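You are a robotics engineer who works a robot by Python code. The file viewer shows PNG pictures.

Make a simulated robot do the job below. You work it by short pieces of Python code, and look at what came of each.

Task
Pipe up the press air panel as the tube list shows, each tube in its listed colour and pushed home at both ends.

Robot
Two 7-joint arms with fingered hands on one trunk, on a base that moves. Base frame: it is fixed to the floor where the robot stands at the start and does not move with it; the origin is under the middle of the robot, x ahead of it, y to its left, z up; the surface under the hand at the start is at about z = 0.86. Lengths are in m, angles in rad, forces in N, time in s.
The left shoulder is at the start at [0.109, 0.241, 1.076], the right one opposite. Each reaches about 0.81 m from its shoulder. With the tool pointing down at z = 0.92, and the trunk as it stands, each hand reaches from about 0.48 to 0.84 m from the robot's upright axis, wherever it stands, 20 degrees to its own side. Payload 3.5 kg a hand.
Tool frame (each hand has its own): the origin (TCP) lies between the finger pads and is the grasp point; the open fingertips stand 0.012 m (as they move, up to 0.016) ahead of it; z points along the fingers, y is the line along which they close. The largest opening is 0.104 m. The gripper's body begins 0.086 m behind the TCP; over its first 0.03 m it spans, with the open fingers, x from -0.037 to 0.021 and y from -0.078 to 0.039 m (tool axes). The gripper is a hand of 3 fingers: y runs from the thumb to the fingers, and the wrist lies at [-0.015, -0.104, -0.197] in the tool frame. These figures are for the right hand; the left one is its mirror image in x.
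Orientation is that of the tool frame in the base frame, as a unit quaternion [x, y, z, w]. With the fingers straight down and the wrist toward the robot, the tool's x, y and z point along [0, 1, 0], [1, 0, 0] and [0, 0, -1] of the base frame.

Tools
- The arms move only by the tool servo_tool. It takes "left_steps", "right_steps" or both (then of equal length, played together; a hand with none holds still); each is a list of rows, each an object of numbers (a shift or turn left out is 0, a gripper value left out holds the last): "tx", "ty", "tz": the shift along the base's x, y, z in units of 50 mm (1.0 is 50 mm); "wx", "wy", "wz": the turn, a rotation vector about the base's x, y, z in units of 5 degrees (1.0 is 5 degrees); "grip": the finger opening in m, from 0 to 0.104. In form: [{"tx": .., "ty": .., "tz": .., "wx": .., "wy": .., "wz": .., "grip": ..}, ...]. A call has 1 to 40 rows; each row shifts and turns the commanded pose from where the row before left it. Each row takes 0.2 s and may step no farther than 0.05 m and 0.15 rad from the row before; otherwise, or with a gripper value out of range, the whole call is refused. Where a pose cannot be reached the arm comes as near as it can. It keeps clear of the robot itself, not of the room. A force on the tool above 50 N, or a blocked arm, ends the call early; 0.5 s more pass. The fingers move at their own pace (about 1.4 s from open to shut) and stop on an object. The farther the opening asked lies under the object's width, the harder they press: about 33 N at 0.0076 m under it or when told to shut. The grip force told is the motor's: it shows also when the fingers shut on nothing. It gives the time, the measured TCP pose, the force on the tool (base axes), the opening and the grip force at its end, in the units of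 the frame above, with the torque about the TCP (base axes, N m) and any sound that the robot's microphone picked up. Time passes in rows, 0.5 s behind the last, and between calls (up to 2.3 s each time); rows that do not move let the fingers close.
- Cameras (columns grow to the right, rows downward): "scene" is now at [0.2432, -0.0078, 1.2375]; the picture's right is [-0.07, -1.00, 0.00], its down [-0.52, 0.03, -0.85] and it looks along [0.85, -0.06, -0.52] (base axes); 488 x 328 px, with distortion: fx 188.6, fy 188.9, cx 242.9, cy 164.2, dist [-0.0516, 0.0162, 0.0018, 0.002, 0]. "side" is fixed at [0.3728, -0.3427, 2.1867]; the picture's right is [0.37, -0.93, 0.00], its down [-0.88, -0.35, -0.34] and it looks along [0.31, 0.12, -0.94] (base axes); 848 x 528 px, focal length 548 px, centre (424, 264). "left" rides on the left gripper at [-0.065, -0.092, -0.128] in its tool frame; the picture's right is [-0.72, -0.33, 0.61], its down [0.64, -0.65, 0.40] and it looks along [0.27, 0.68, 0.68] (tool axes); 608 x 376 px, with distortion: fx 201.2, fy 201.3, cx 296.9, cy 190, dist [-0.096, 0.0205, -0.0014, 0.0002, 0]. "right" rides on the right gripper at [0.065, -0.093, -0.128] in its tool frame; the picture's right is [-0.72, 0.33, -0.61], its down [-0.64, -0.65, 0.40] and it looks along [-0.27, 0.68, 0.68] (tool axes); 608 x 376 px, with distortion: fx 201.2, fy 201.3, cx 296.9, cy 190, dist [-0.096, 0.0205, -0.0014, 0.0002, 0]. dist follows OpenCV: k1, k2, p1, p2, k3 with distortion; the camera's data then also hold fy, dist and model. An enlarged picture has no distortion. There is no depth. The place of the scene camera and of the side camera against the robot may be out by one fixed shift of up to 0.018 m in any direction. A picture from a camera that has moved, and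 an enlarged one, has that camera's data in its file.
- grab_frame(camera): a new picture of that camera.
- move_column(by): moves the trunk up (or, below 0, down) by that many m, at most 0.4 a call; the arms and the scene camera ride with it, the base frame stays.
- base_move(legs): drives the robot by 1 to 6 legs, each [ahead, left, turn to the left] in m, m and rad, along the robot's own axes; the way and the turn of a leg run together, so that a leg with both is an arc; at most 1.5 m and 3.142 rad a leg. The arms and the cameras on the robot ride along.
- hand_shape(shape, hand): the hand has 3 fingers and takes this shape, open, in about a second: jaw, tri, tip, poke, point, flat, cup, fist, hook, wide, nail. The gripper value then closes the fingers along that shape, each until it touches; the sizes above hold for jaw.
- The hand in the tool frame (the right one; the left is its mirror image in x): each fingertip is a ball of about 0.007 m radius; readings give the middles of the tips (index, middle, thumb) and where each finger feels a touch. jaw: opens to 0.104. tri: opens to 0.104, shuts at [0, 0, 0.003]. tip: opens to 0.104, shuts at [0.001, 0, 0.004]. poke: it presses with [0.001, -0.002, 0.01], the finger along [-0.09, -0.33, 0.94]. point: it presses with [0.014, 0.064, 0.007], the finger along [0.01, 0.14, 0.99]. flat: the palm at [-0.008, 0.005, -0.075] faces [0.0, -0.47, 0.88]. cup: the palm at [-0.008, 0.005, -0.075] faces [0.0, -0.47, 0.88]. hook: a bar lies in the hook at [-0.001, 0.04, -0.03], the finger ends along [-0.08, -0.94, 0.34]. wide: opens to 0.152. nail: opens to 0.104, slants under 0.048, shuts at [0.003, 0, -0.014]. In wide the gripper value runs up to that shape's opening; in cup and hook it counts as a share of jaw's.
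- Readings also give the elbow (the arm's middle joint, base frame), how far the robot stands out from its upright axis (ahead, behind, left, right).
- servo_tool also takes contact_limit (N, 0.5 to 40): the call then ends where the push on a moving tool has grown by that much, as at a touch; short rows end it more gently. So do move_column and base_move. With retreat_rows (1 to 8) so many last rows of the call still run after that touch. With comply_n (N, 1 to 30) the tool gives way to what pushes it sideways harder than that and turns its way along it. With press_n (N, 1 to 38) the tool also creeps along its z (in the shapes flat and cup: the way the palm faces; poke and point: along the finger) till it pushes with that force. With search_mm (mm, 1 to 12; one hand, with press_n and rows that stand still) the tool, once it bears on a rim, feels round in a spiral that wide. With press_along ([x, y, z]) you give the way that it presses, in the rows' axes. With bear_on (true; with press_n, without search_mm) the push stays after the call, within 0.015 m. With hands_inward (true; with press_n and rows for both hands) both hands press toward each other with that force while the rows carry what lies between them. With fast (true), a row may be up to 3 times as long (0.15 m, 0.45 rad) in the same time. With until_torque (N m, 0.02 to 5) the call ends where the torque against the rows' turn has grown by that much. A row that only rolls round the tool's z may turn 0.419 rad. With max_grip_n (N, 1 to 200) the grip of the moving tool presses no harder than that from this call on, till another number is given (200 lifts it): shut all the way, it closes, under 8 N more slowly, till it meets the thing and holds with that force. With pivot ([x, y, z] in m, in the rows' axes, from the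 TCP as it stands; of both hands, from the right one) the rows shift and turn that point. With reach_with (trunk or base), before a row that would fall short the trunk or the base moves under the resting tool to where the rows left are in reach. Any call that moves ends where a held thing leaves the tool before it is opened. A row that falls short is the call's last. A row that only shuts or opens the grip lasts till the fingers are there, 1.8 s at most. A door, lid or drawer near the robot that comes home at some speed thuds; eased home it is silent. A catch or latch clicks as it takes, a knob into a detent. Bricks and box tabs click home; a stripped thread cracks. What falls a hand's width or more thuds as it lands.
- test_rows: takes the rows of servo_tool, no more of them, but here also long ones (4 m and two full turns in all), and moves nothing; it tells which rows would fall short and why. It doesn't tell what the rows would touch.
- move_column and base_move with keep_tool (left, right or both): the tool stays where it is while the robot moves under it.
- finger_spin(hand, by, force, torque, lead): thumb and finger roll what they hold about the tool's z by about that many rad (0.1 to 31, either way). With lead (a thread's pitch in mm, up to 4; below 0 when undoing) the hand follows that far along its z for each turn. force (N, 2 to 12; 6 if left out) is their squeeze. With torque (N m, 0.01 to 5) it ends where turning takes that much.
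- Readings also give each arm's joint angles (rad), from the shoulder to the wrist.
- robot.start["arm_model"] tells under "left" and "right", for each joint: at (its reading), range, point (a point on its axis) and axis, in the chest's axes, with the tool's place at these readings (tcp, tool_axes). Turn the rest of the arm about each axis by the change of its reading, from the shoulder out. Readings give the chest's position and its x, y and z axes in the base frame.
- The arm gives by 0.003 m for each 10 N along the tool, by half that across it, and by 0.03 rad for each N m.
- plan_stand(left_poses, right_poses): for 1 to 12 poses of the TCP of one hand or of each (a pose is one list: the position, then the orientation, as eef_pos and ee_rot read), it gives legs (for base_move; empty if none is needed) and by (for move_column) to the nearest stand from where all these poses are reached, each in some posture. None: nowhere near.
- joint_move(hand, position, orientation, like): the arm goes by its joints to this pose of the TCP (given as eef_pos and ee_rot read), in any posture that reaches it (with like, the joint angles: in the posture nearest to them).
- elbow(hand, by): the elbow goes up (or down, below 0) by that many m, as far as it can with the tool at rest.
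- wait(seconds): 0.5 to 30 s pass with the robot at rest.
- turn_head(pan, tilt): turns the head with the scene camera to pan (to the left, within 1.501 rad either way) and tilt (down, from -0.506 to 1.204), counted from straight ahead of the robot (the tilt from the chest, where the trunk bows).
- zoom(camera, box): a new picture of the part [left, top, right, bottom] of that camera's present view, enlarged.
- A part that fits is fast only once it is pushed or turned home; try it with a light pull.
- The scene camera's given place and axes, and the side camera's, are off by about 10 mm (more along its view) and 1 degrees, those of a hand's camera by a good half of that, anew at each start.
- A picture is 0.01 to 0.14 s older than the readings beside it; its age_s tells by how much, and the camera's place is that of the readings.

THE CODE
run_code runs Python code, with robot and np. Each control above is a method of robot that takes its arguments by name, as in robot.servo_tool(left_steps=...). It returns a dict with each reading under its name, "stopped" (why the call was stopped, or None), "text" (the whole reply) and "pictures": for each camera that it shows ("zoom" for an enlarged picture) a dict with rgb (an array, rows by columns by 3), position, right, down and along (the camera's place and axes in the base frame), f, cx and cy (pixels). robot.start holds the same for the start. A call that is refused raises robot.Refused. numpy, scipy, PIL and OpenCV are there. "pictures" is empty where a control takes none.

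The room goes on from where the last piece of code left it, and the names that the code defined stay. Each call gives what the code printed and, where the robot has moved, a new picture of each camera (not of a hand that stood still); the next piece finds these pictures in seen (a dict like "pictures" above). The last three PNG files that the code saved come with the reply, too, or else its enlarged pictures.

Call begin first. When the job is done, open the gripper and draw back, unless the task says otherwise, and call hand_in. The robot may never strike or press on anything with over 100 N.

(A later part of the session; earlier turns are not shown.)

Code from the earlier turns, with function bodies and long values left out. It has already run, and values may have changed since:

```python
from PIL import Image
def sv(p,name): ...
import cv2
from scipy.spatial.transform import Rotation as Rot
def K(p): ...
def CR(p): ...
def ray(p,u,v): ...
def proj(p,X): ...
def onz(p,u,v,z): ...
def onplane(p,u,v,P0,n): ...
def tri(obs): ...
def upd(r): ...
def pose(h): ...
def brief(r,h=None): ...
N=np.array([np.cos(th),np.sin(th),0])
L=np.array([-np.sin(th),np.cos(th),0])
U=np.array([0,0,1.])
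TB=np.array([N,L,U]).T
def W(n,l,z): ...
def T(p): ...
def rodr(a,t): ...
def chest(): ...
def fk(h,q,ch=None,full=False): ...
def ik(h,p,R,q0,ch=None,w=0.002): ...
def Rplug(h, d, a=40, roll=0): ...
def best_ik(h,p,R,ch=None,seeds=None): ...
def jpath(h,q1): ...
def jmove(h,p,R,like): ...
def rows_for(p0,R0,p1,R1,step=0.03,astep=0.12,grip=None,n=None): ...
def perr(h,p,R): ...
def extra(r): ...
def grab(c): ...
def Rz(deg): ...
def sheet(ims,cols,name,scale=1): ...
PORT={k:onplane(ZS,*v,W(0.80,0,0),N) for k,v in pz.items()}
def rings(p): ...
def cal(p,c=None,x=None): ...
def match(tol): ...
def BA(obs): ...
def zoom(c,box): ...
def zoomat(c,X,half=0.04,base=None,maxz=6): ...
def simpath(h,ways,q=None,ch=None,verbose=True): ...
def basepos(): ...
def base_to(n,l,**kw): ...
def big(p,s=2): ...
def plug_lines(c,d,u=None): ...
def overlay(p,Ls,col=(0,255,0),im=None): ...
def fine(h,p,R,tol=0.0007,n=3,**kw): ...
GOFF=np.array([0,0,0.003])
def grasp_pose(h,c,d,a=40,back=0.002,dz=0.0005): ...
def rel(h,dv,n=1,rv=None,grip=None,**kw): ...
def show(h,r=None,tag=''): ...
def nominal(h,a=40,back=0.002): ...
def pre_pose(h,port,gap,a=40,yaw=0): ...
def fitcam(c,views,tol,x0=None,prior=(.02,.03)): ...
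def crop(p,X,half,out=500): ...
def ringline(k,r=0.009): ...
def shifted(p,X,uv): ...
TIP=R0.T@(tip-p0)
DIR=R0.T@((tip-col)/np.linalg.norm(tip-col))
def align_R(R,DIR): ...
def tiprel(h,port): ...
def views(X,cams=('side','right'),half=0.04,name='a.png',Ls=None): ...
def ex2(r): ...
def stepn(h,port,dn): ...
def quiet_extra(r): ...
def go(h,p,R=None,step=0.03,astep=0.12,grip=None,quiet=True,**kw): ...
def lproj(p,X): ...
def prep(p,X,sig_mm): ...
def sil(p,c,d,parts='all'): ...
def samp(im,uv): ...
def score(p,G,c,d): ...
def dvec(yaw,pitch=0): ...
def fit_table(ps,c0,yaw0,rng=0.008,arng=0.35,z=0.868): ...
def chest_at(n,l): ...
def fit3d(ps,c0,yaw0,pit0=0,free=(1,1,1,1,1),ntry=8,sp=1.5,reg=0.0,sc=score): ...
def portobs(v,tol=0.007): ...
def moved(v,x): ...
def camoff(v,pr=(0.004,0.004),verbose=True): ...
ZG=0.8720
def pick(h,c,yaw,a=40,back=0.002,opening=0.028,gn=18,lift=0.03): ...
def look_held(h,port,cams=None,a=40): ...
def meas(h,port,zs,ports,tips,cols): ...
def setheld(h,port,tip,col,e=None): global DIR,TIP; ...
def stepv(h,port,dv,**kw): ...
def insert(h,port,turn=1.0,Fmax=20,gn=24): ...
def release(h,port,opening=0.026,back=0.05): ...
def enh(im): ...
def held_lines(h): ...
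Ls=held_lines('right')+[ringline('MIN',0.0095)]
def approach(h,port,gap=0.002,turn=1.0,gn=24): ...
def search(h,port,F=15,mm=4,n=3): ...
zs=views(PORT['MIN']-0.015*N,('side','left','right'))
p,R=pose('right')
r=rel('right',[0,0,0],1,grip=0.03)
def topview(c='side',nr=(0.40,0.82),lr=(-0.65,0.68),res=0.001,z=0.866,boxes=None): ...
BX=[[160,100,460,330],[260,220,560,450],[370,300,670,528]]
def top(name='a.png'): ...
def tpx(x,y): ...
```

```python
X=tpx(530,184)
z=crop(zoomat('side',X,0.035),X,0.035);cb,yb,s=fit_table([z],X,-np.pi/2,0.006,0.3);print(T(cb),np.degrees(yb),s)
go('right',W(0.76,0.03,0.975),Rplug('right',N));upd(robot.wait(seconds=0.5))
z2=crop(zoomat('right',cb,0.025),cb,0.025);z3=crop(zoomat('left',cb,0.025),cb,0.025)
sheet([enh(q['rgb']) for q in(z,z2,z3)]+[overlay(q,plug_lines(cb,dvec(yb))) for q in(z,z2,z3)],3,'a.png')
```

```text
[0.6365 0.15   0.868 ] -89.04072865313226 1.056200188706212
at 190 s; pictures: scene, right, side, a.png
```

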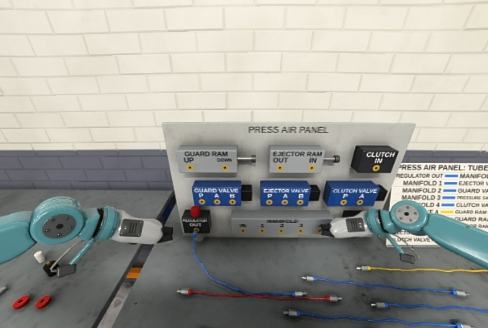

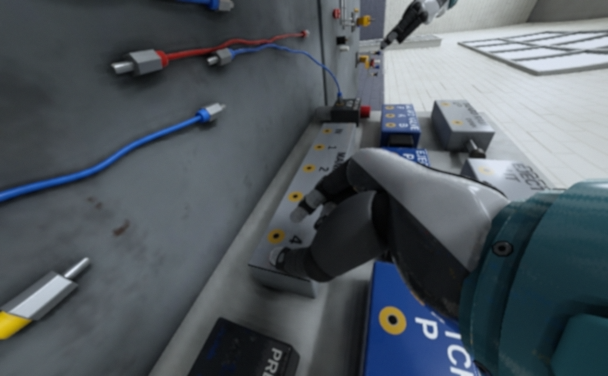

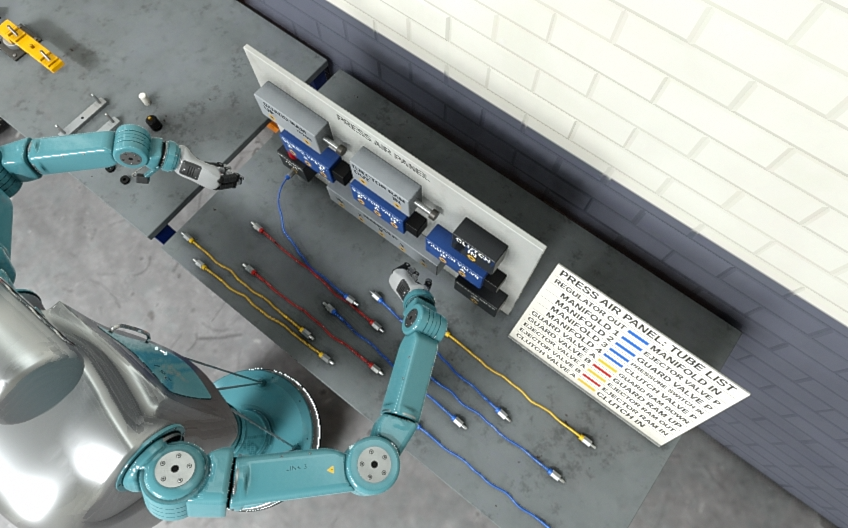

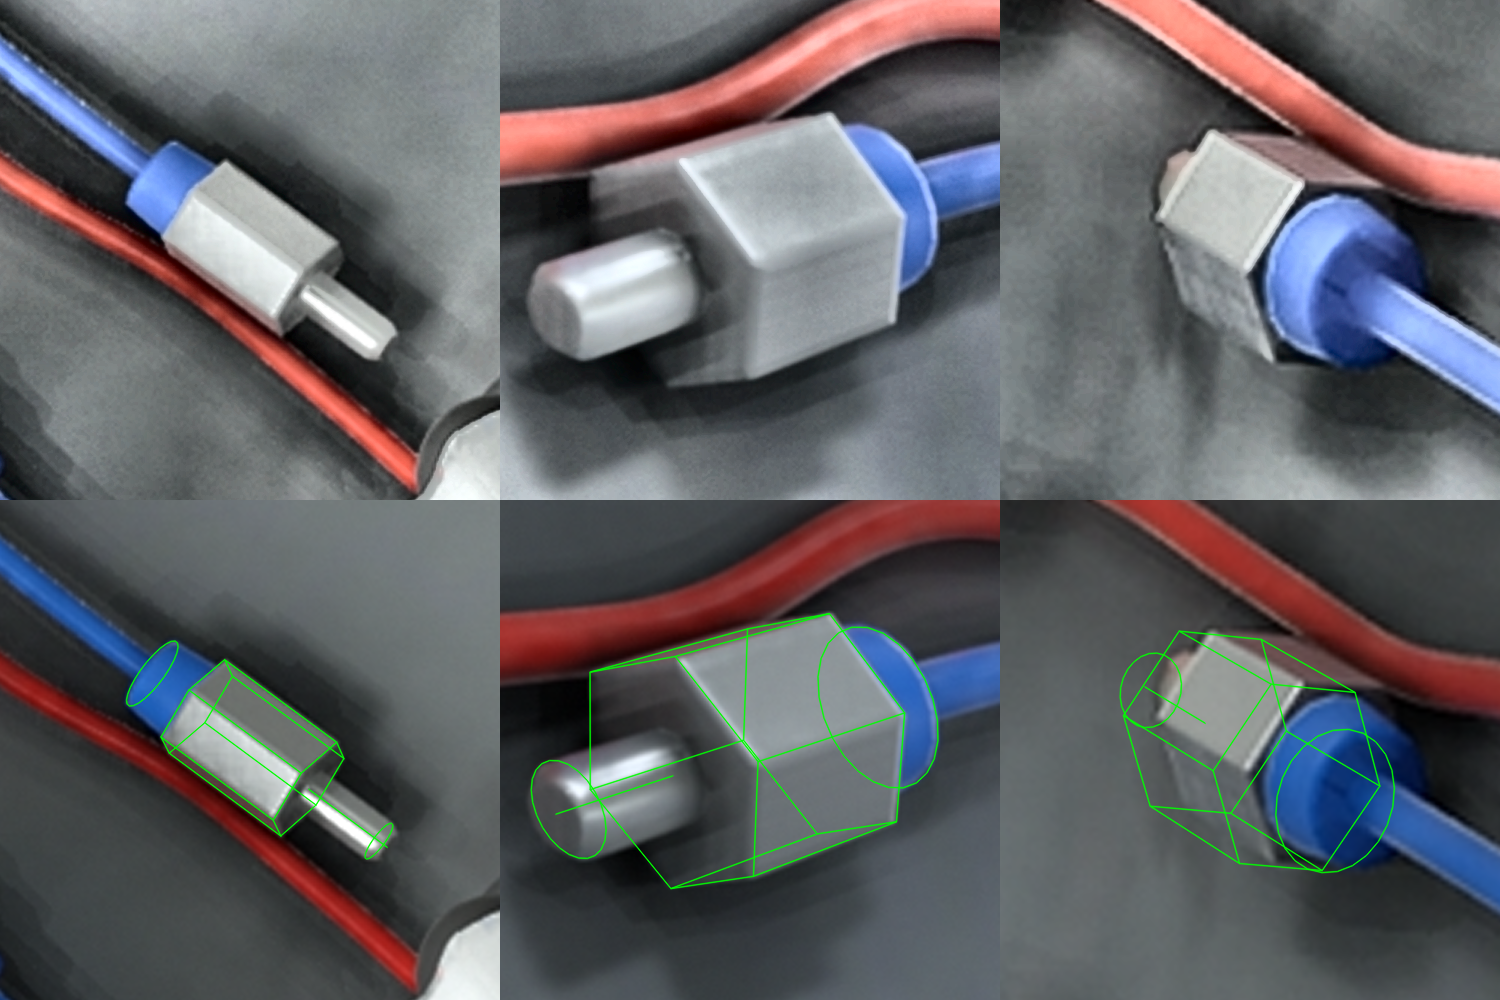

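```python
def nudge(h,c,yaw,dv,dz=0.0045,back=0.002,opening=0.028,dyaw=0,a=40):
    d=dvec(yaw);pg,Rg=grasp_pose(h,c,d,a,back);pg[2]=ZG+dz
    go(h,pg+0.05*U,Rg,grip=opening);go(h,pg+0.012*U,Rg,step=0.015);fine(h,pg+0.012*U,Rg)
    r=go(h,pg,Rg,step=0.004,contact_limit=3);show(h,r,'down')
    r=rel(h,[0,0,0],1,grip=0.0,max_grip_n=5);show(h,r,'shut')
    r=rel(h,0.002*U,1);r=rel(h,dv,max(2,int(np.linalg.norm(dv)/0.008),int(abs(dyaw)/5)),rv=np.radians(dyaw)*U);show(h,r,'moved')
    r=rel(h,-0.002*U,1);r=rel(h,[0,0,0],1,grip=opening);r=rel(h,0.04*U-0.02*d,3);upd(robot.wait(seconds=0.5))
def locate(X,yaw,cam='side',rng=0.012,arng=0.45):
    z=crop(zoomat(cam,X,0.04),X,0.05);c,y,s=fit_table([z],X,yaw,rng,arng);print('plug',T(c),round(np.degrees(y),1),round(s,2))
    return c,y,overlay(z,plug_lines(c,dvec(y)))
go('right',W(0.66,0.08,1.0),Rplug('right',N-L))
nudge('right',cb-0.001*N,yb,0.033*N+0.015*L)
cb,yb,im=locate(cb+0.033*N+0.015*L,yb);Image.fromarray(im).save('a.png')
```

```text
down right T [0.6347 0.1547 0.8767] F [-0.2 -0.4  0.6] w 0.0282 gf 0.1 tips [0.0003, 0.0202, 0.0043] [0.0003, -0.0217, 0.0042] stop None []
shut right T [0.6353 0.1553 0.8761] F [-0.5  0.4  2.1] w 0.0041 gf 4.6 tips [-0.0005, 0.0113, 0.0055] [0.0007, -0.0121, 0.0044] stop None ['right_touch: [[0.0019, 0.0078, 0.007], -, [0.0022, -0.0074, 0.0064]]']
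moved right T [0.6679 0.1671 0.8798] F [-0.7 -0.7  4.8] w 0.0048 gf 4.8 tips [0.0016, 0.0054, 0.0026] [-0.0044, -0.0069, 0.002] stop None ['right_touch: [[0.0017, 0.0009, 0.0049], -, [-0.0015, -0.0074, 0.0079]]']
plug [0.6616 0.1624 0.868 ] -78.2 1.0
at 204 s; pictures: scene, right, side, a.png
```

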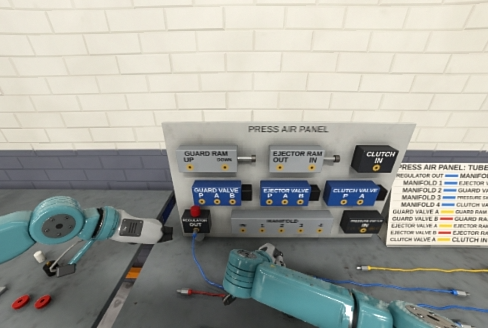

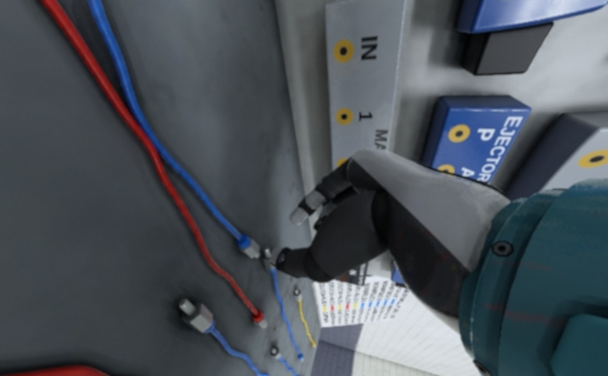

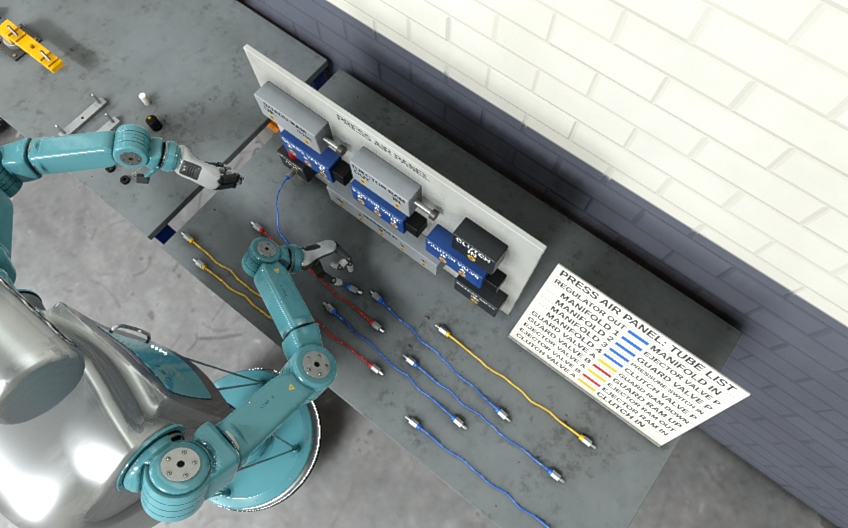

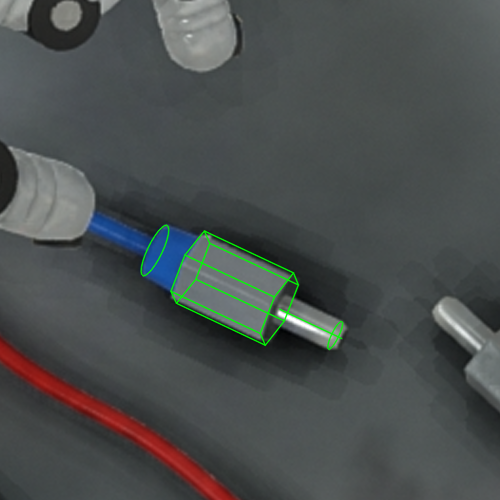

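```python
A=48
def pick(h,c,yaw,a=None,back=0.001,opening=0.028,gn=13,lift=0.03):
    a=a or A;d=dvec(yaw);pg,Rg=grasp_pose(h,c,d,a,back);pg[2]=0.8708+(T(c)[2]-0.868)
    if np.linalg.norm(pose(h)[0]-pg)>0.07 or perr(h,pg,Rg)[1]>0.3: go(h,pg+0.05*U,Rg,grip=opening)
    go(h,pg+0.014*U,Rg,step=0.015,grip=opening);fine(h,pg+0.012*U,Rg)
    r=go(h,pg+0.001*U,Rg,step=0.004,contact_limit=3)
    for i in range(5):
        tl=[l for l in r['text'].split('\n') if l.startswith(h+'_touch')]
        if tl or r['stopped'] or r[h+'_ft_force'][2]>1.5: break
        e=pg-pose(h)[0];e[2]=-0.0008;e[:2]*=0.5;r=rel(h,e,1)
    show(h,r,'down');print('   aim',T(pg))
    r=rel(h,[0,0,0],1,grip=0.0,max_grip_n=gn);r=upd(robot.wait(seconds=0.5));show(h,r,'shut')
    r=rel(h,lift*U,4);show(h,r,'lift');return r
pg,Rg=grasp_pose('right',cb,dvec(yb),A);pin,Rin=pre_pose('right','MIN',-0.014,A)
simpath('right',[(pg+0.05*U,Rg),(pg,Rg),(pg+0.08*U,Rg),(pin-0.06*N,Rin),(pin,Rin)])
r=pick('right',cb-0.001*N-0.0005*L,yb)
cc,dd,uu=nominal('right',A,0.001);zs=[crop(zoomat(c_,cc,0.03),cc,0.03) for c_ in('side','left','right')]
sheet([enh(z['rgb']) for z in zs]+[overlay(z,plug_lines(cc,dd,uu)) for z in zs],3,'a.png')
```

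```text
[0.661 0.167 0.921] [ 1.    0.23 -1.44  1.55 -0.04 -1.8   0.7 ] 0.0 elbow [0.43 0.02 1.09]
[0.661 0.167 0.871] [ 0.94  0.19 -1.48  1.41 -0.09 -1.69  0.77] 0.0 elbow [0.42 0.03 1.08]
[0.661 0.167 0.951] [ 1.04  0.24 -1.41  1.62 -0.01 -1.86  0.66] 0.0 elbow [0.44 0.01 1.1 ]
[0.726 0.307 0.946] [ 1.35  0.4  -1.76  1.52  0.41 -0.44 -0.02] 0.0 elbow [ 0.47 -0.03  1.18]
[0.786 0.307 0.946] [ 1.48  0.25 -1.95  1.19  0.65 -0.2  -0.06] 0.0 elbow [0.49 0.01 1.21]
down right T [0.659  0.1654 0.8709] F [0.5 0.  0. ] w 0.0274 gf 0.1 tips [-0.0002, 0.0209, 0.0033] [-0.0003, -0.0223, 0.0025] stop None ['right_touch: [[0.0026, 0.0231, 0.0128], -, -]']
   aim [0.66   0.1651 0.8708]
shut right T [0.6596 0.1653 0.8704] F [-1.2 -0.3  2.5] w 0.0102 gf 7.2 tips [0.0004, 0.0098, 0.0045] [0.0003, -0.0149, 0.0029] stop None ['right_touch: [[0.0008, 0.008, 0.007], -, [-0.0001, -0.0098, 0.0023]]']
lift right T [0.6608 0.1648 0.9006] F [ 0.6 -0.   0.3] w 0.0102 gf 6.1 tips [0.0004, 0.0098, 0.0045] [0.0005, -0.0167, 0.0029] stop None ['right_touch: [[0.0005, 0.006, 0.0037], -, [0.0002, -0.0097, 0.0026]]']
at 213 s; pictures: scene, right, side, a.png
```

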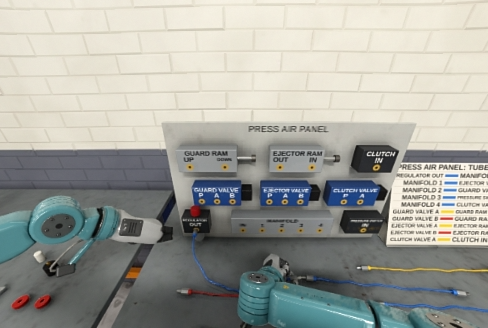

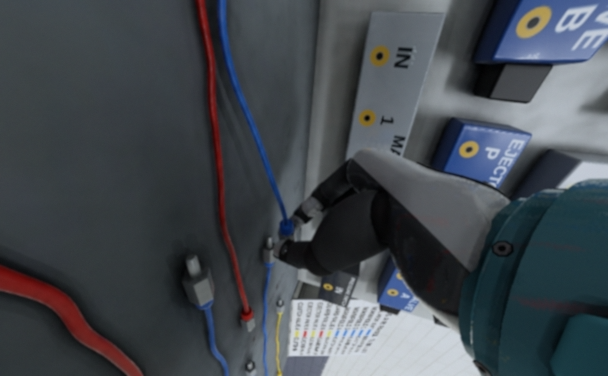

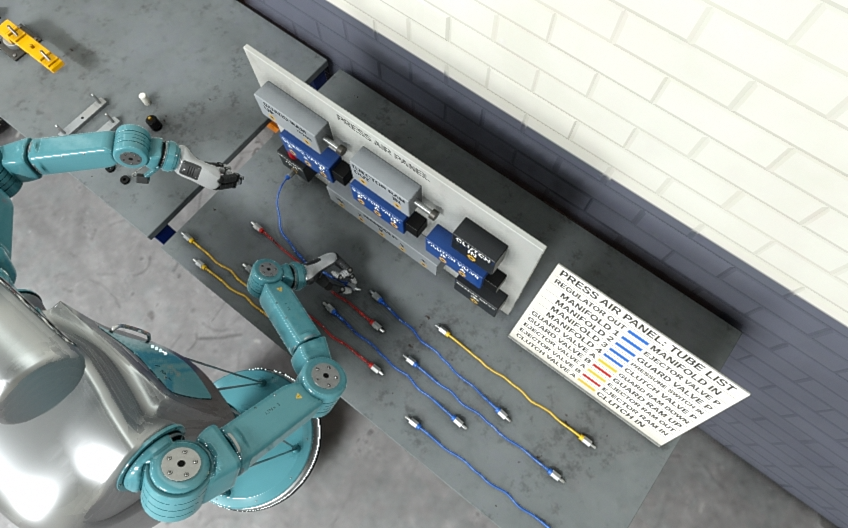

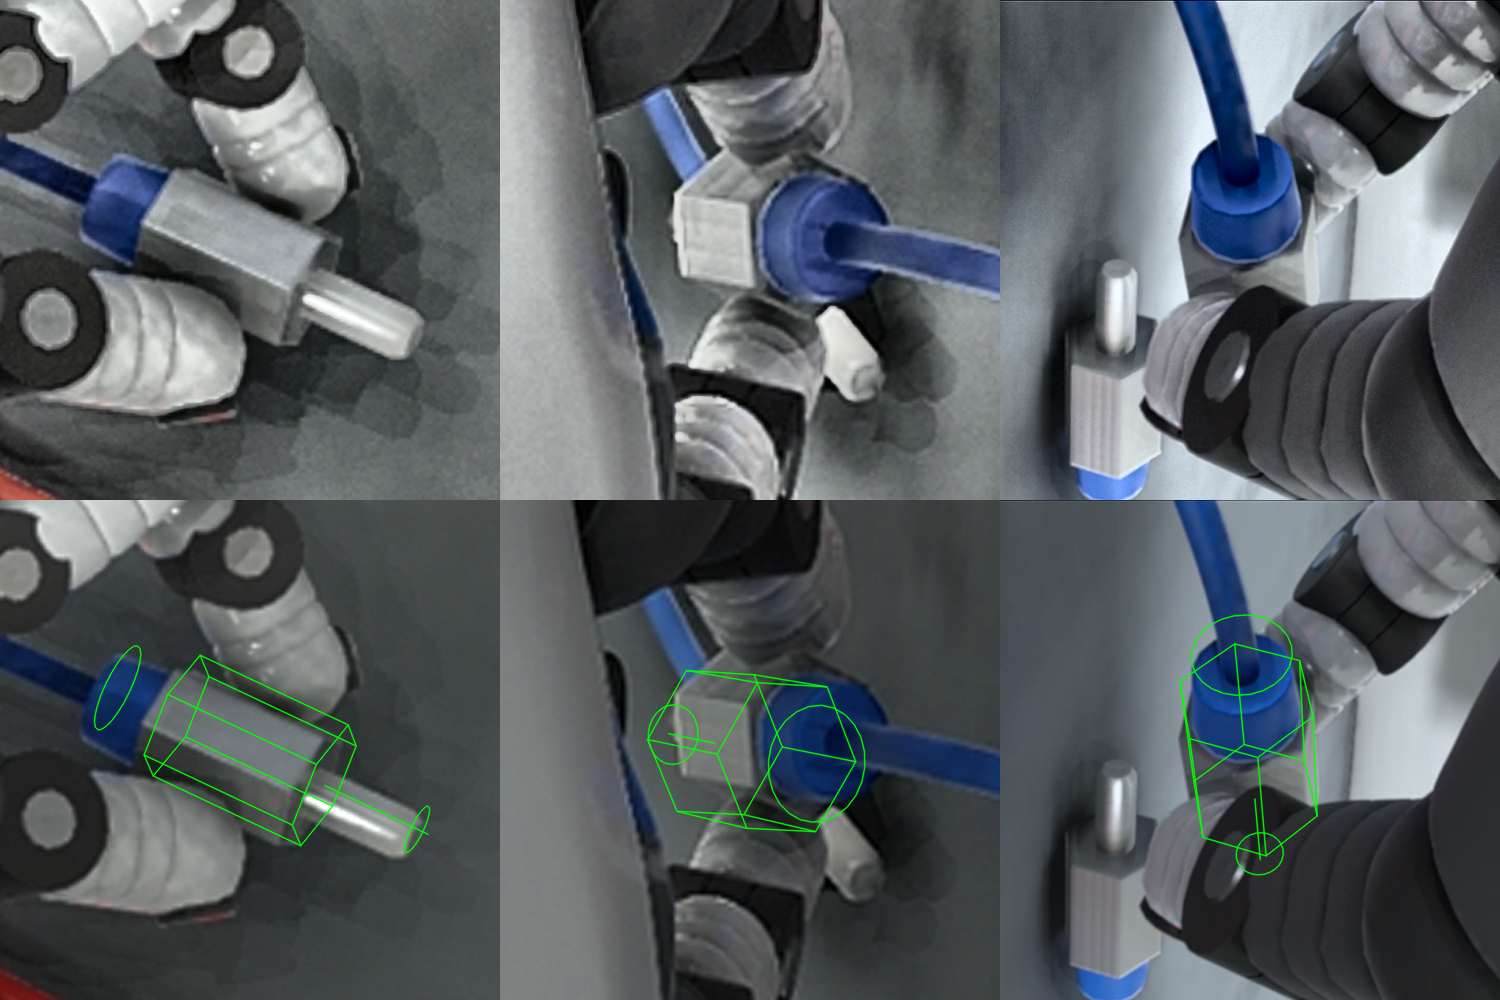

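```python
def pre_pose(h,port,gap,a=None,yaw=0):
    a=a or A;R=Rz(yaw)@Rplug(h,N,a);c=PORT[port]-N*(0.024+gap)
    return c-0.001*N+0.001*U-R@GOFF,R
go('right',W(0.68,0.20,0.935),Rplug('right',N-L,A),step=0.02,astep=0.1)
p1,R1=pre_pose('right','MIN',0.010)
go('right',W(0.725,0.27,0.945),R1,step=0.02,astep=0.1)
r=go('right',p1-0.015*N,R1,step=0.02,astep=0.1);r=go('right',p1,R1,step=0.006,quiet=False)
go('left',W(0.72,0.50,1.02),Rplug('left',N))
r=upd(robot.wait(seconds=0.5));show('right',r)
def look(h,port,cams=None,lines=None):
    zs,cc,dd,uu=look_held(h,port,cams,A)
    Ls=(lines or plug_lines(cc,dd,uu))+[ringline(port,0.0095)]
    sheet([enh(z['rgb']) for z in zs],len(zs),'a.png');return zs
zs=look('right','MIN')
```

```text
go right T=[0.7633 0.3051 0.9452] err=0.0016,0.005 F=[ 0.9  0.2 -0.8] w=0.0101 gf=5.9 q=[ 1.41  0.32 -1.84  1.33  0.54 -0.3  -0.06] stop=None []
 right T [0.763  0.3054 0.9452] F [ 0.7 -0.1 -0.4] w 0.0101 gf 6.0 tips [0.0012, 0.01, 0.003] [-0.0004, -0.0151, 0.0029] stop None ['right_touch: [[0.0015, 0.0056, 0.0038], -, [0.0002, -0.0088, 0.0031]]']
at 220 s; pictures: scene, right, left, side, a.png
```

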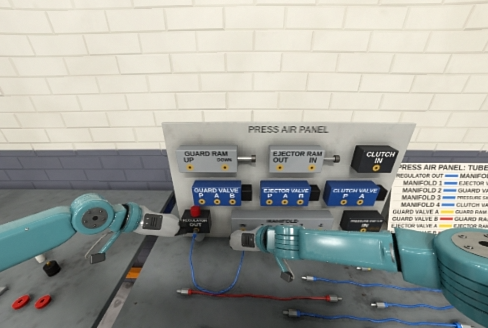

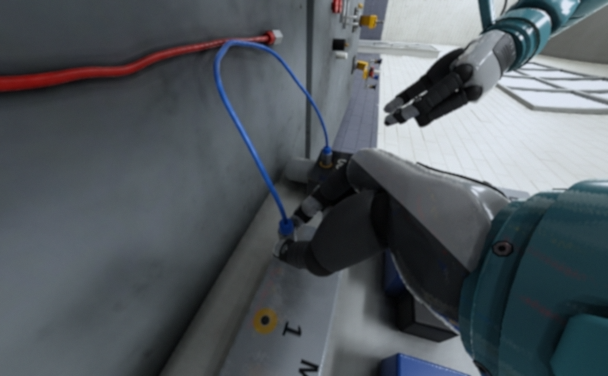

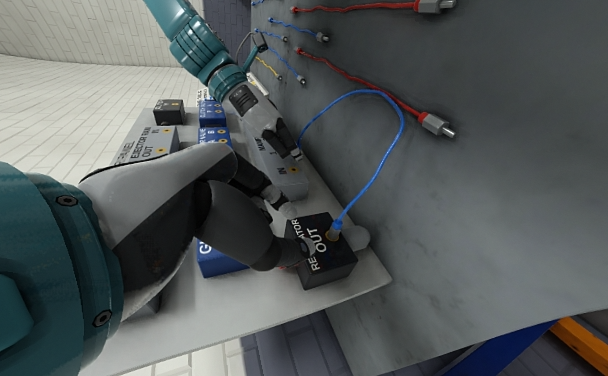

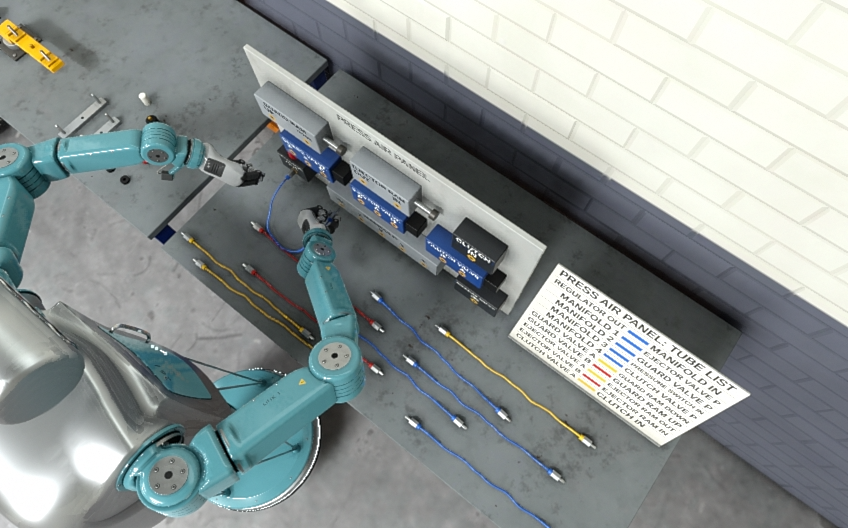

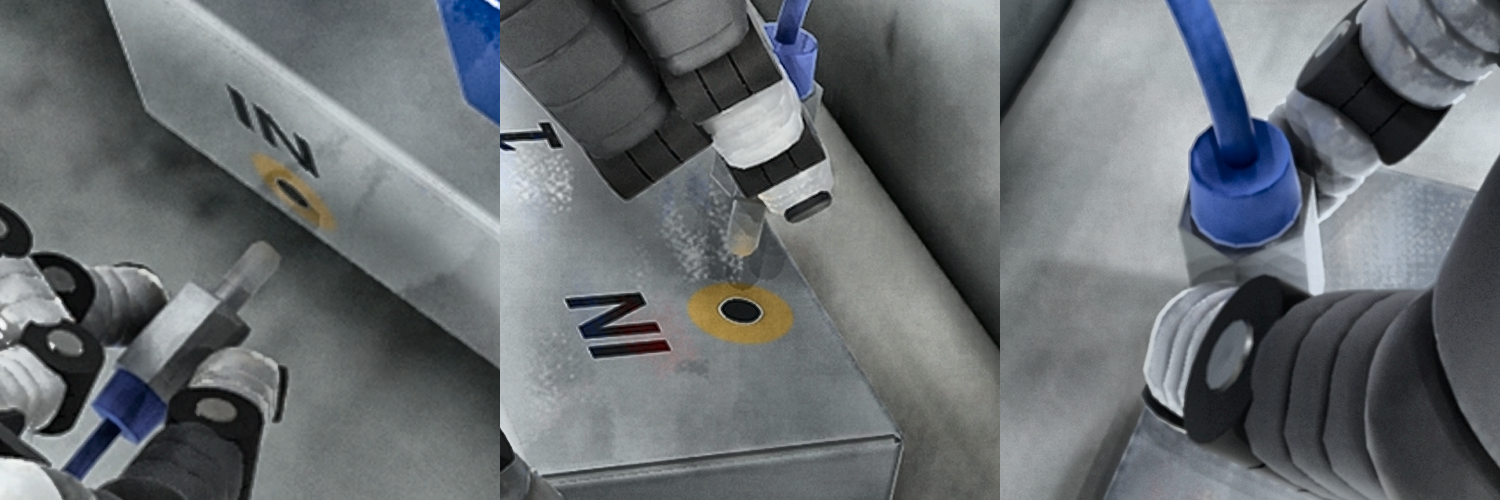

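```python
def meas(h,port,zs,ports,tips,cols):
    global REF
    vs=[shifted(z,PORT[port],p) if p else z for z,p in zip(zs,ports)]
    tip,e1=tri([(v,*q) for v,q in zip(vs,tips) if q]);col,e2=tri([(v,*q) for v,q in zip(vs,cols) if q])
    setheld(h,port,tip,col,(e1.round(4),e2.round(4)))
    X=tip-0.024*(tip-col)/np.linalg.norm(tip-col)
    REF=[(crop(v,X,0.024,240),np.array([v['cx']-z['cx'],v['cy']-z['cy']])/z['f']) for v,z in zip(vs,zs) if v['cam']!=h]
def feat(im):
    g=np.sqrt(im.astype(np.float32)/255);return cv2.GaussianBlur(g,(0,0),1.5)-cv2.GaussianBlur(g,(0,0),8)
def track(h,port):
    p,R=pose(h);X=p+R@(TIP-0.024*DIR);ob=[];sc_=[]
    for ref,sh in REF:
        z=zoomat(ref['cam'],X,0.035);z['cx']+=sh[0]*z['f'];z['cy']+=sh[1]*z['f'];z=crop(z,X,0.024,240)
        m=cv2.matchTemplate(feat(z['rgb']),feat(ref['rgb'])[40:200,40:200],cv2.TM_CCOEFF_NORMED);_,mx,_,(x,y)=cv2.minMaxLoc(m)
        ob.append((z,x+80,y+80));sc_.append(round(mx,2))
    Y,e=tri(ob);t=tiprel(h,port)+T(Y-X);print('   seen',(t*1e3).round(1),'read',(tiprel(h,port)*1e3).round(1),sc_,(e*1e3).round(1));return t,min(sc_)
def lineup(h,port,gap=0.003,tol=0.0006,tries=4,turn=1.0):
    p0,R0=pose(h);Ra=align_R(R0,DIR);Ri=Rot.from_rotvec(turn*Rot.from_matrix(Ra@R0.T).as_rotvec()).as_matrix()@R0
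    dv=PORT[port]-(gap+0.014)*N-Ri@TIP-p0;rv=Rot.from_matrix(Ri@R0.T).as_rotvec()
    rel(h,dv,max(2,int(np.linalg.norm(rv)/0.05)+1),rv=rv);rel(h,0.014*N,5)
    for i in range(tries):
        t,s=track(h,port)
        if s<0.5: t=tiprel(h,port)
        if np.hypot(t[1],t[2])<tol and -gap-0.002<t[0]<-0.0008: return True
        if i==tries-1: return np.hypot(t[1],t[2])<0.001
        rel(h,-0.012*N-0.9*(t[1]*L+t[2]*U)-(t[0]+gap)*N,2);rel(h,0.012*N,5)
def log(h,port,r): 
    Fn=T(r[h+'_ft_force']);print('  ',(tiprel(h,port)*1e3).round(1),Fn.round(1),r[h+'_gripper_width'],r[h+'_grip_force'],r['stopped'] or '',[e for e in ex2(r) if e!=r['stopped']] or '');return Fn
def enter(h,port):
    t=tiprel(h,port);r=rel(h,(0.004-t[0])*N,5,contact_limit=2.5);Fn=log(h,port,r);t=tiprel(h,port)
    return t[0]>0.0025
def push(h,port,Fmax=17):
    snap=False
    for i in range(14):
        t=tiprel(h,port);r=rel(h,(0.004 if t[0]<0.006 else 0.002)*N,2 if t[0]<0.006 else 1);Fn=log(h,port,r);t=tiprel(h,port)
        if 'snap' in r['text']: snap=True;break
        if r['stopped'] or Fn[0]<-Fmax or t[0]>0.020 or (t[0]<0.005 and Fn[0]<-6): break
    return snap
meas('right','MIN',zs,[(292,192),(240,310),None],[(269,247),(242,249),None],[(114,425),(287,37),(240,156)])
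ok=lineup('right','MIN');print(ok)
if ok: ok=enter('right','MIN');print('entered',ok)
zs=views(PORT['MIN']-0.015*N,('side','left','right'))
```

```text
tip-port [-0.0107 -0.0038 -0.0002] len 0.0424 yaw,pitch [-0.6  1.2] TIP [-0.0148 -0.0026  0.0219] (array([0., 0.]), array([0.0008, 0.001 , 0.0013]))
   seen [-1.5 -0.   1.1] read [-2.9 -1.3 -0.6] [0.9, 0.76] [0.3 0.3]
   seen [-3.  -0.1 -1. ] read [-5.1 -0.5 -2.5] [0.91, 0.79] [0.2 0.2]
   seen [-4.1 -0.2 -0.1] read [-5.4 -0.6 -0.5] [0.91, 0.8] [0.2 0.2]
True
   [ 3.4 -0.1 -0.3] [-2.4 -0.4 -0.1] 0.0101 6.5  
entered True
at 228 s; pictures: scene, right, side, a.png
```

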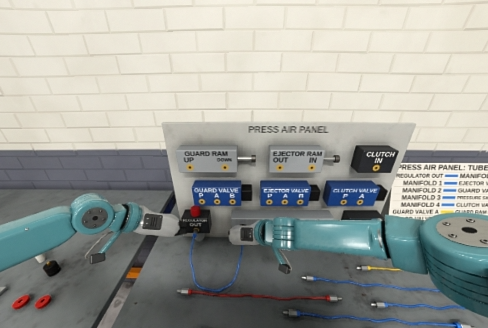

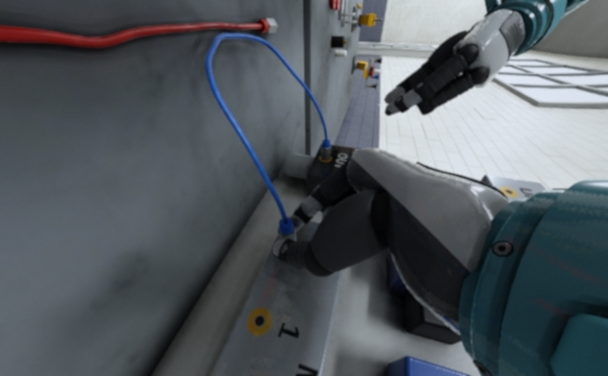

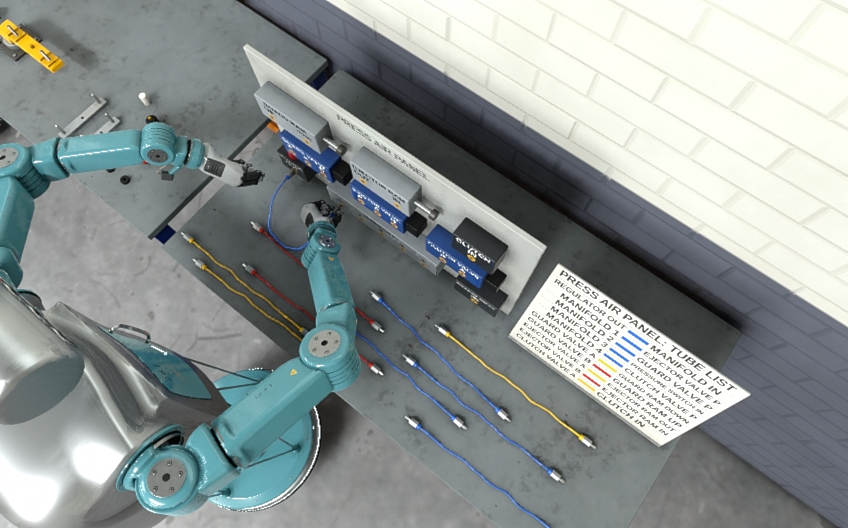

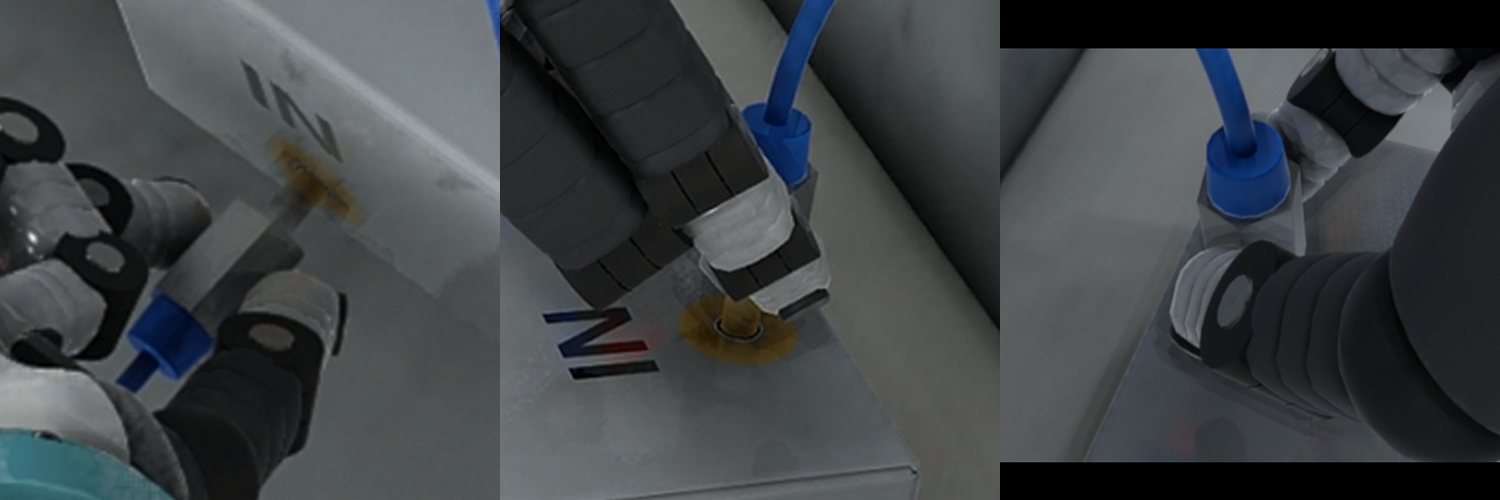

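```python
ok=push('right','MIN');print(ok)
zs=views(PORT['MIN']-0.015*N,('side','left','right'))
```

```text
[ 6.7  0.5 -0.9] [-3.4 -0.3  0.1] 0.0106 12.6  
   [ 8.1  0.  -0.8] [-4.5 -0.   0.8] 0.0095 13.0  
   [ 8.1 -0.1 -0.1] [-7.6 -0.9 -0.3] 0.0095 12.9  
   [11.   0.8 -0.1] [-10.1  -2.2  -0.3] 0.0096 13.2  
   [11.3  0.4 -0.1] [-11.5  -2.1   0.1] 0.0096 12.7  
   [11.5  0.7 -0.3] [-14.3  -2.9   1.3] 0.0096 12.8  
   [14.6  0.6 -1.2] [-14.1  -1.7   0.4] 0.0096 13.3  
   [15.1  1.2 -0.3] [-16.2  -2.2   1.4] 0.0093 13.2  
   [15.9  1.2  0.1] [-16.8  -1.6   2.8] 0.0099 13.0  
   [17.8  1.9  1.7] [-20.1  -2.4   3.6] 0.0105 13.2  
False
at 234 s; pictures: scene, right, side, a.png
```

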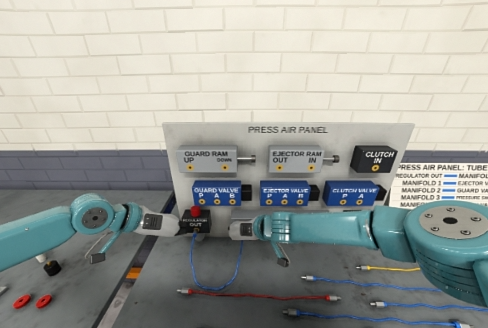

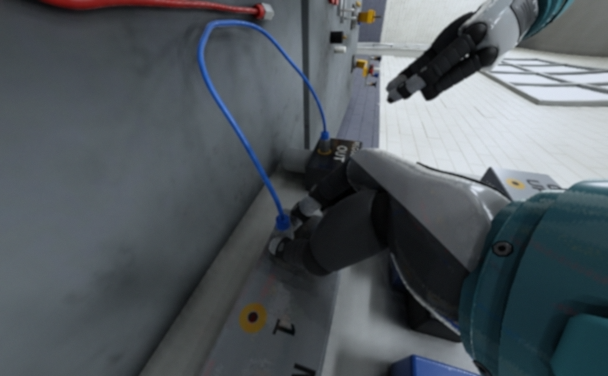

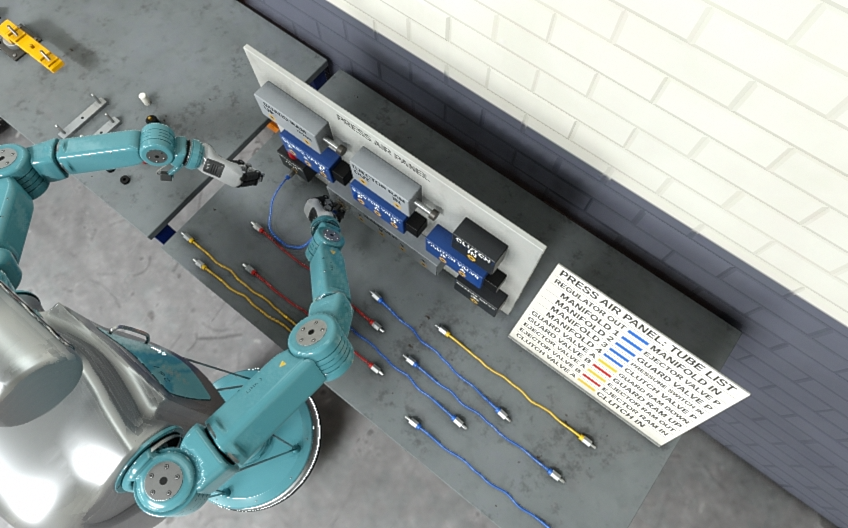

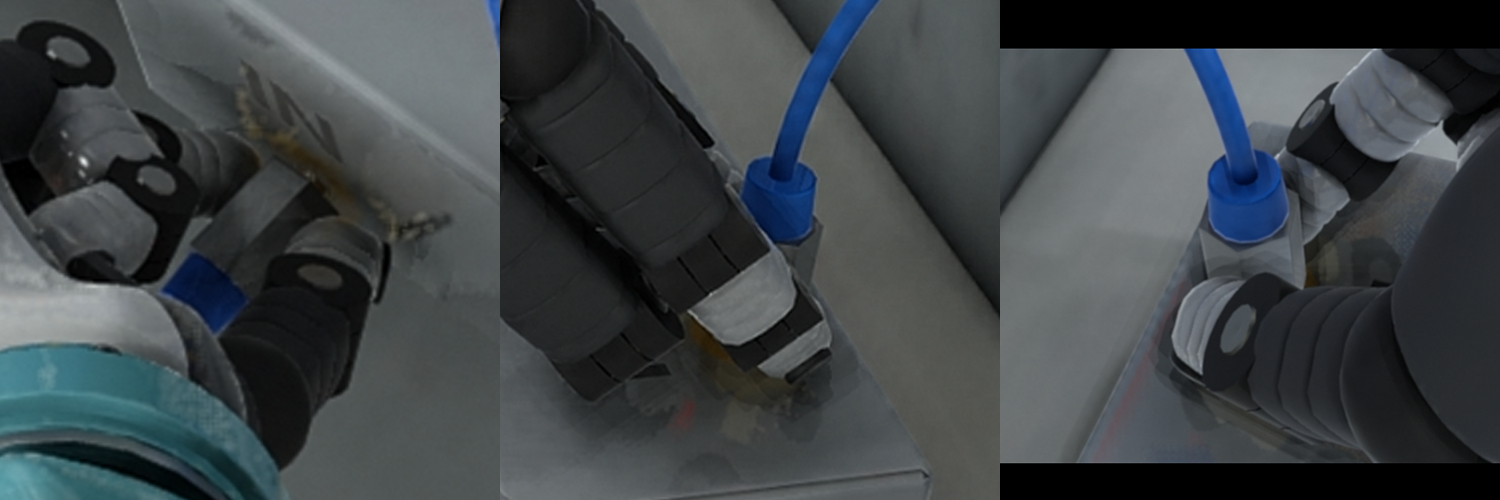

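```python
r=rel('right',-0.008*N,2,grip=0.026);r=rel('right',[0,0,0],1,grip=0.026);show('right',r)
r=rel('right',-0.012*N+0.012*U,2);upd(robot.wait(seconds=0.5))
def seat(port,cams=('side','left','right'),name='a.png'):
    X=PORT[port]-0.01*N;zs=[crop(zoomat(c,X,0.03),X,0.03,400) for c in cams]
    sheet([enh(z['rgb']) for z in zs]+[overlay(z,plug_lines(X,N)+[ringline(port,0.0095)]) for z in zs],len(cams),name);return zs
zs=seat('MIN')
```

```text
right T [0.7904 0.3085 0.946 ] F [-5.1 -3.  -0.1] w 0.0273 gf 12.8 tips [0.0015, 0.0147, 0.0027] [0.0038, -0.0167, 0.0024] stop None ['right_touch: [[-0.0037, 0.0148, 0.0091], -, [0.0003, -0.0122, 0.0068]]']
at 237 s; pictures: scene, right, side, a.png
```

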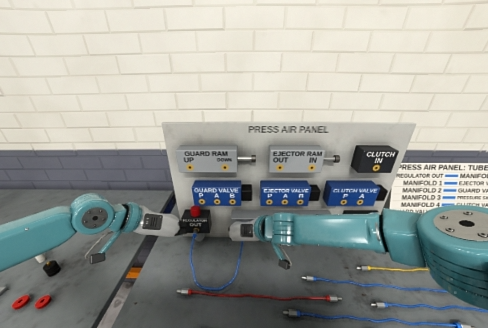

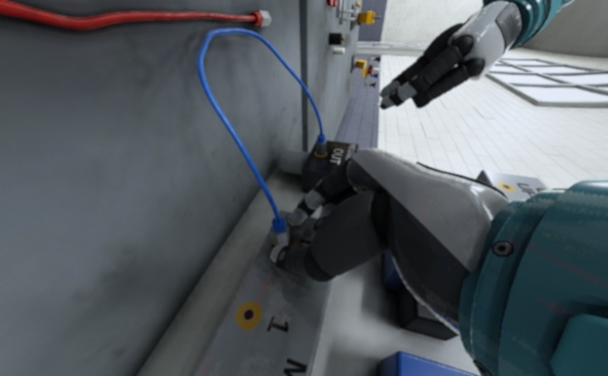

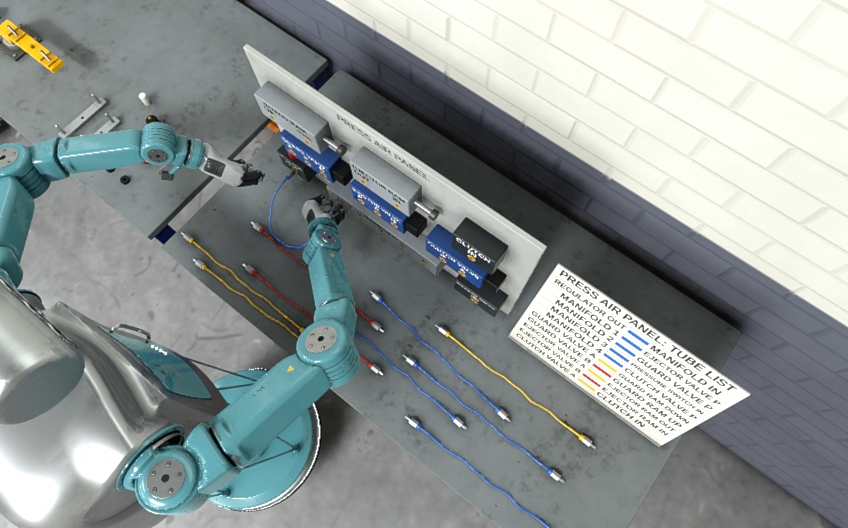

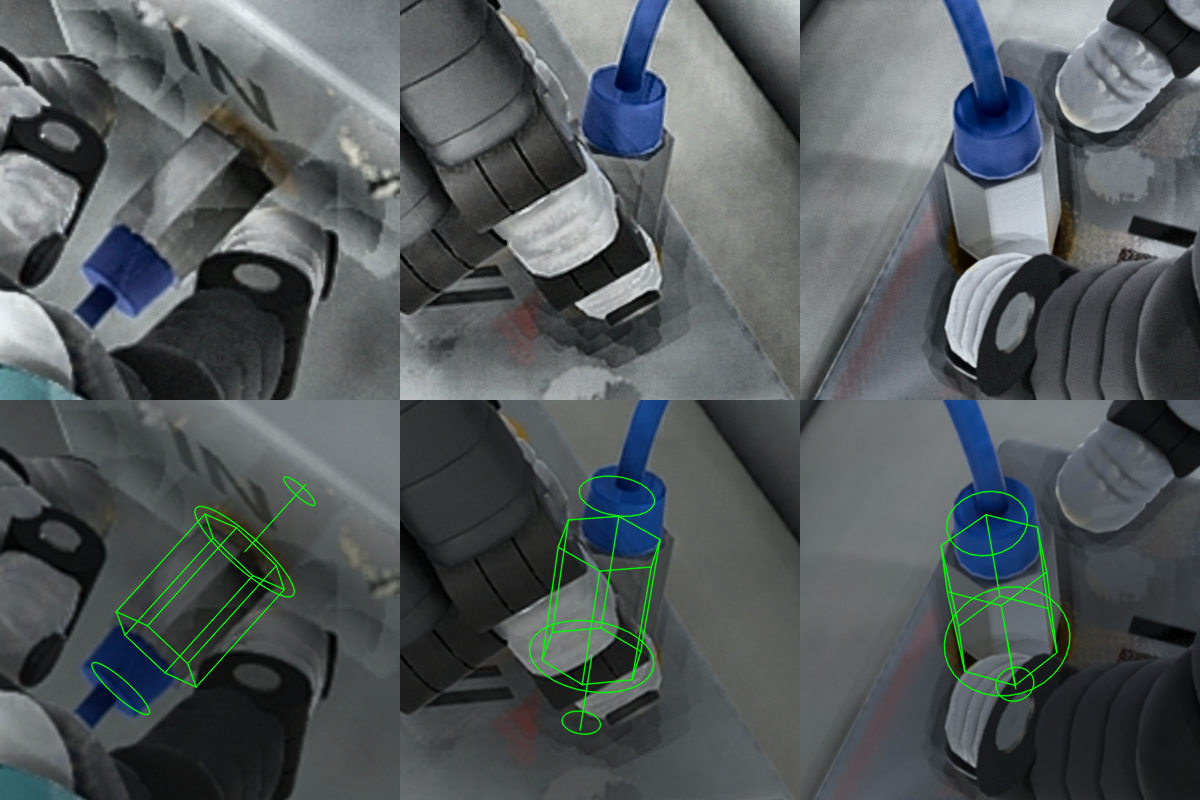

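```python
def regrip_push(h,port,short=0.002,gn=16,Fmax=18,R=None):
    global TIP,DIR
    R=pose(h)[1] if R is None else R;g=PORT[port]-(0.021+short)*N;p=g-R@np.array([0,0,0.004])
    go(h,p-0.008*N,R,step=0.008,grip=0.026);fine(h,p-0.006*N,R,n=1);r=rel(h,p-pose(h)[0],3,contact_limit=3);show(h,r,'at');print('   aim',T(p))
    r=rel(h,[0,0,0],1,grip=0.0,max_grip_n=gn);show(h,r,'shut')
    p0,R0=pose(h);TIP=R0.T@(PORT[port]+(0.014-short)*N-p0);DIR=R0.T@N;snap='snap' in r['text']
    for i in range(12):
        if snap: break
        r=rel(h,0.002*N,1);Fn=log(h,port,r);t=tiprel(h,port)
        if 'snap' in r['text']: snap=True
        if r['stopped'] or Fn[0]<-Fmax or t[0]>0.024: break
    return snap
ok=regrip_push('right','MIN');print(ok)
zs=seat('MIN')
```

```text
at right T [0.7731 0.3059 0.9455] F [0.5 0.5 0.6] w 0.0253 gf 0.0 tips [0.0005, 0.0204, 0.0045] [0.0001, -0.0209, 0.0029] stop None []
   aim [0.774  0.3065 0.9445]
shut right T [0.772 0.307 0.946] F [-2.7  1.5  0.7] w 0.0094 gf 13.5 tips [0.0022, 0.011, 0.004] [0.0012, -0.0123, 0.0023] stop None ['right_touch: [[-0.0004, 0.007, 0.0057], -, [-0.0009, -0.0081, 0.0054]]']
   [12.8  1.3 -0. ] [-7.7 -0.6 -0.4] 0.0088 16.1  
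   [13.5  1.3  0.2] [-9.8  0.   0.8] 0.0087 15.9  ['heard: snap']
True
at 242 s; pictures: scene, right, side, a.png
```

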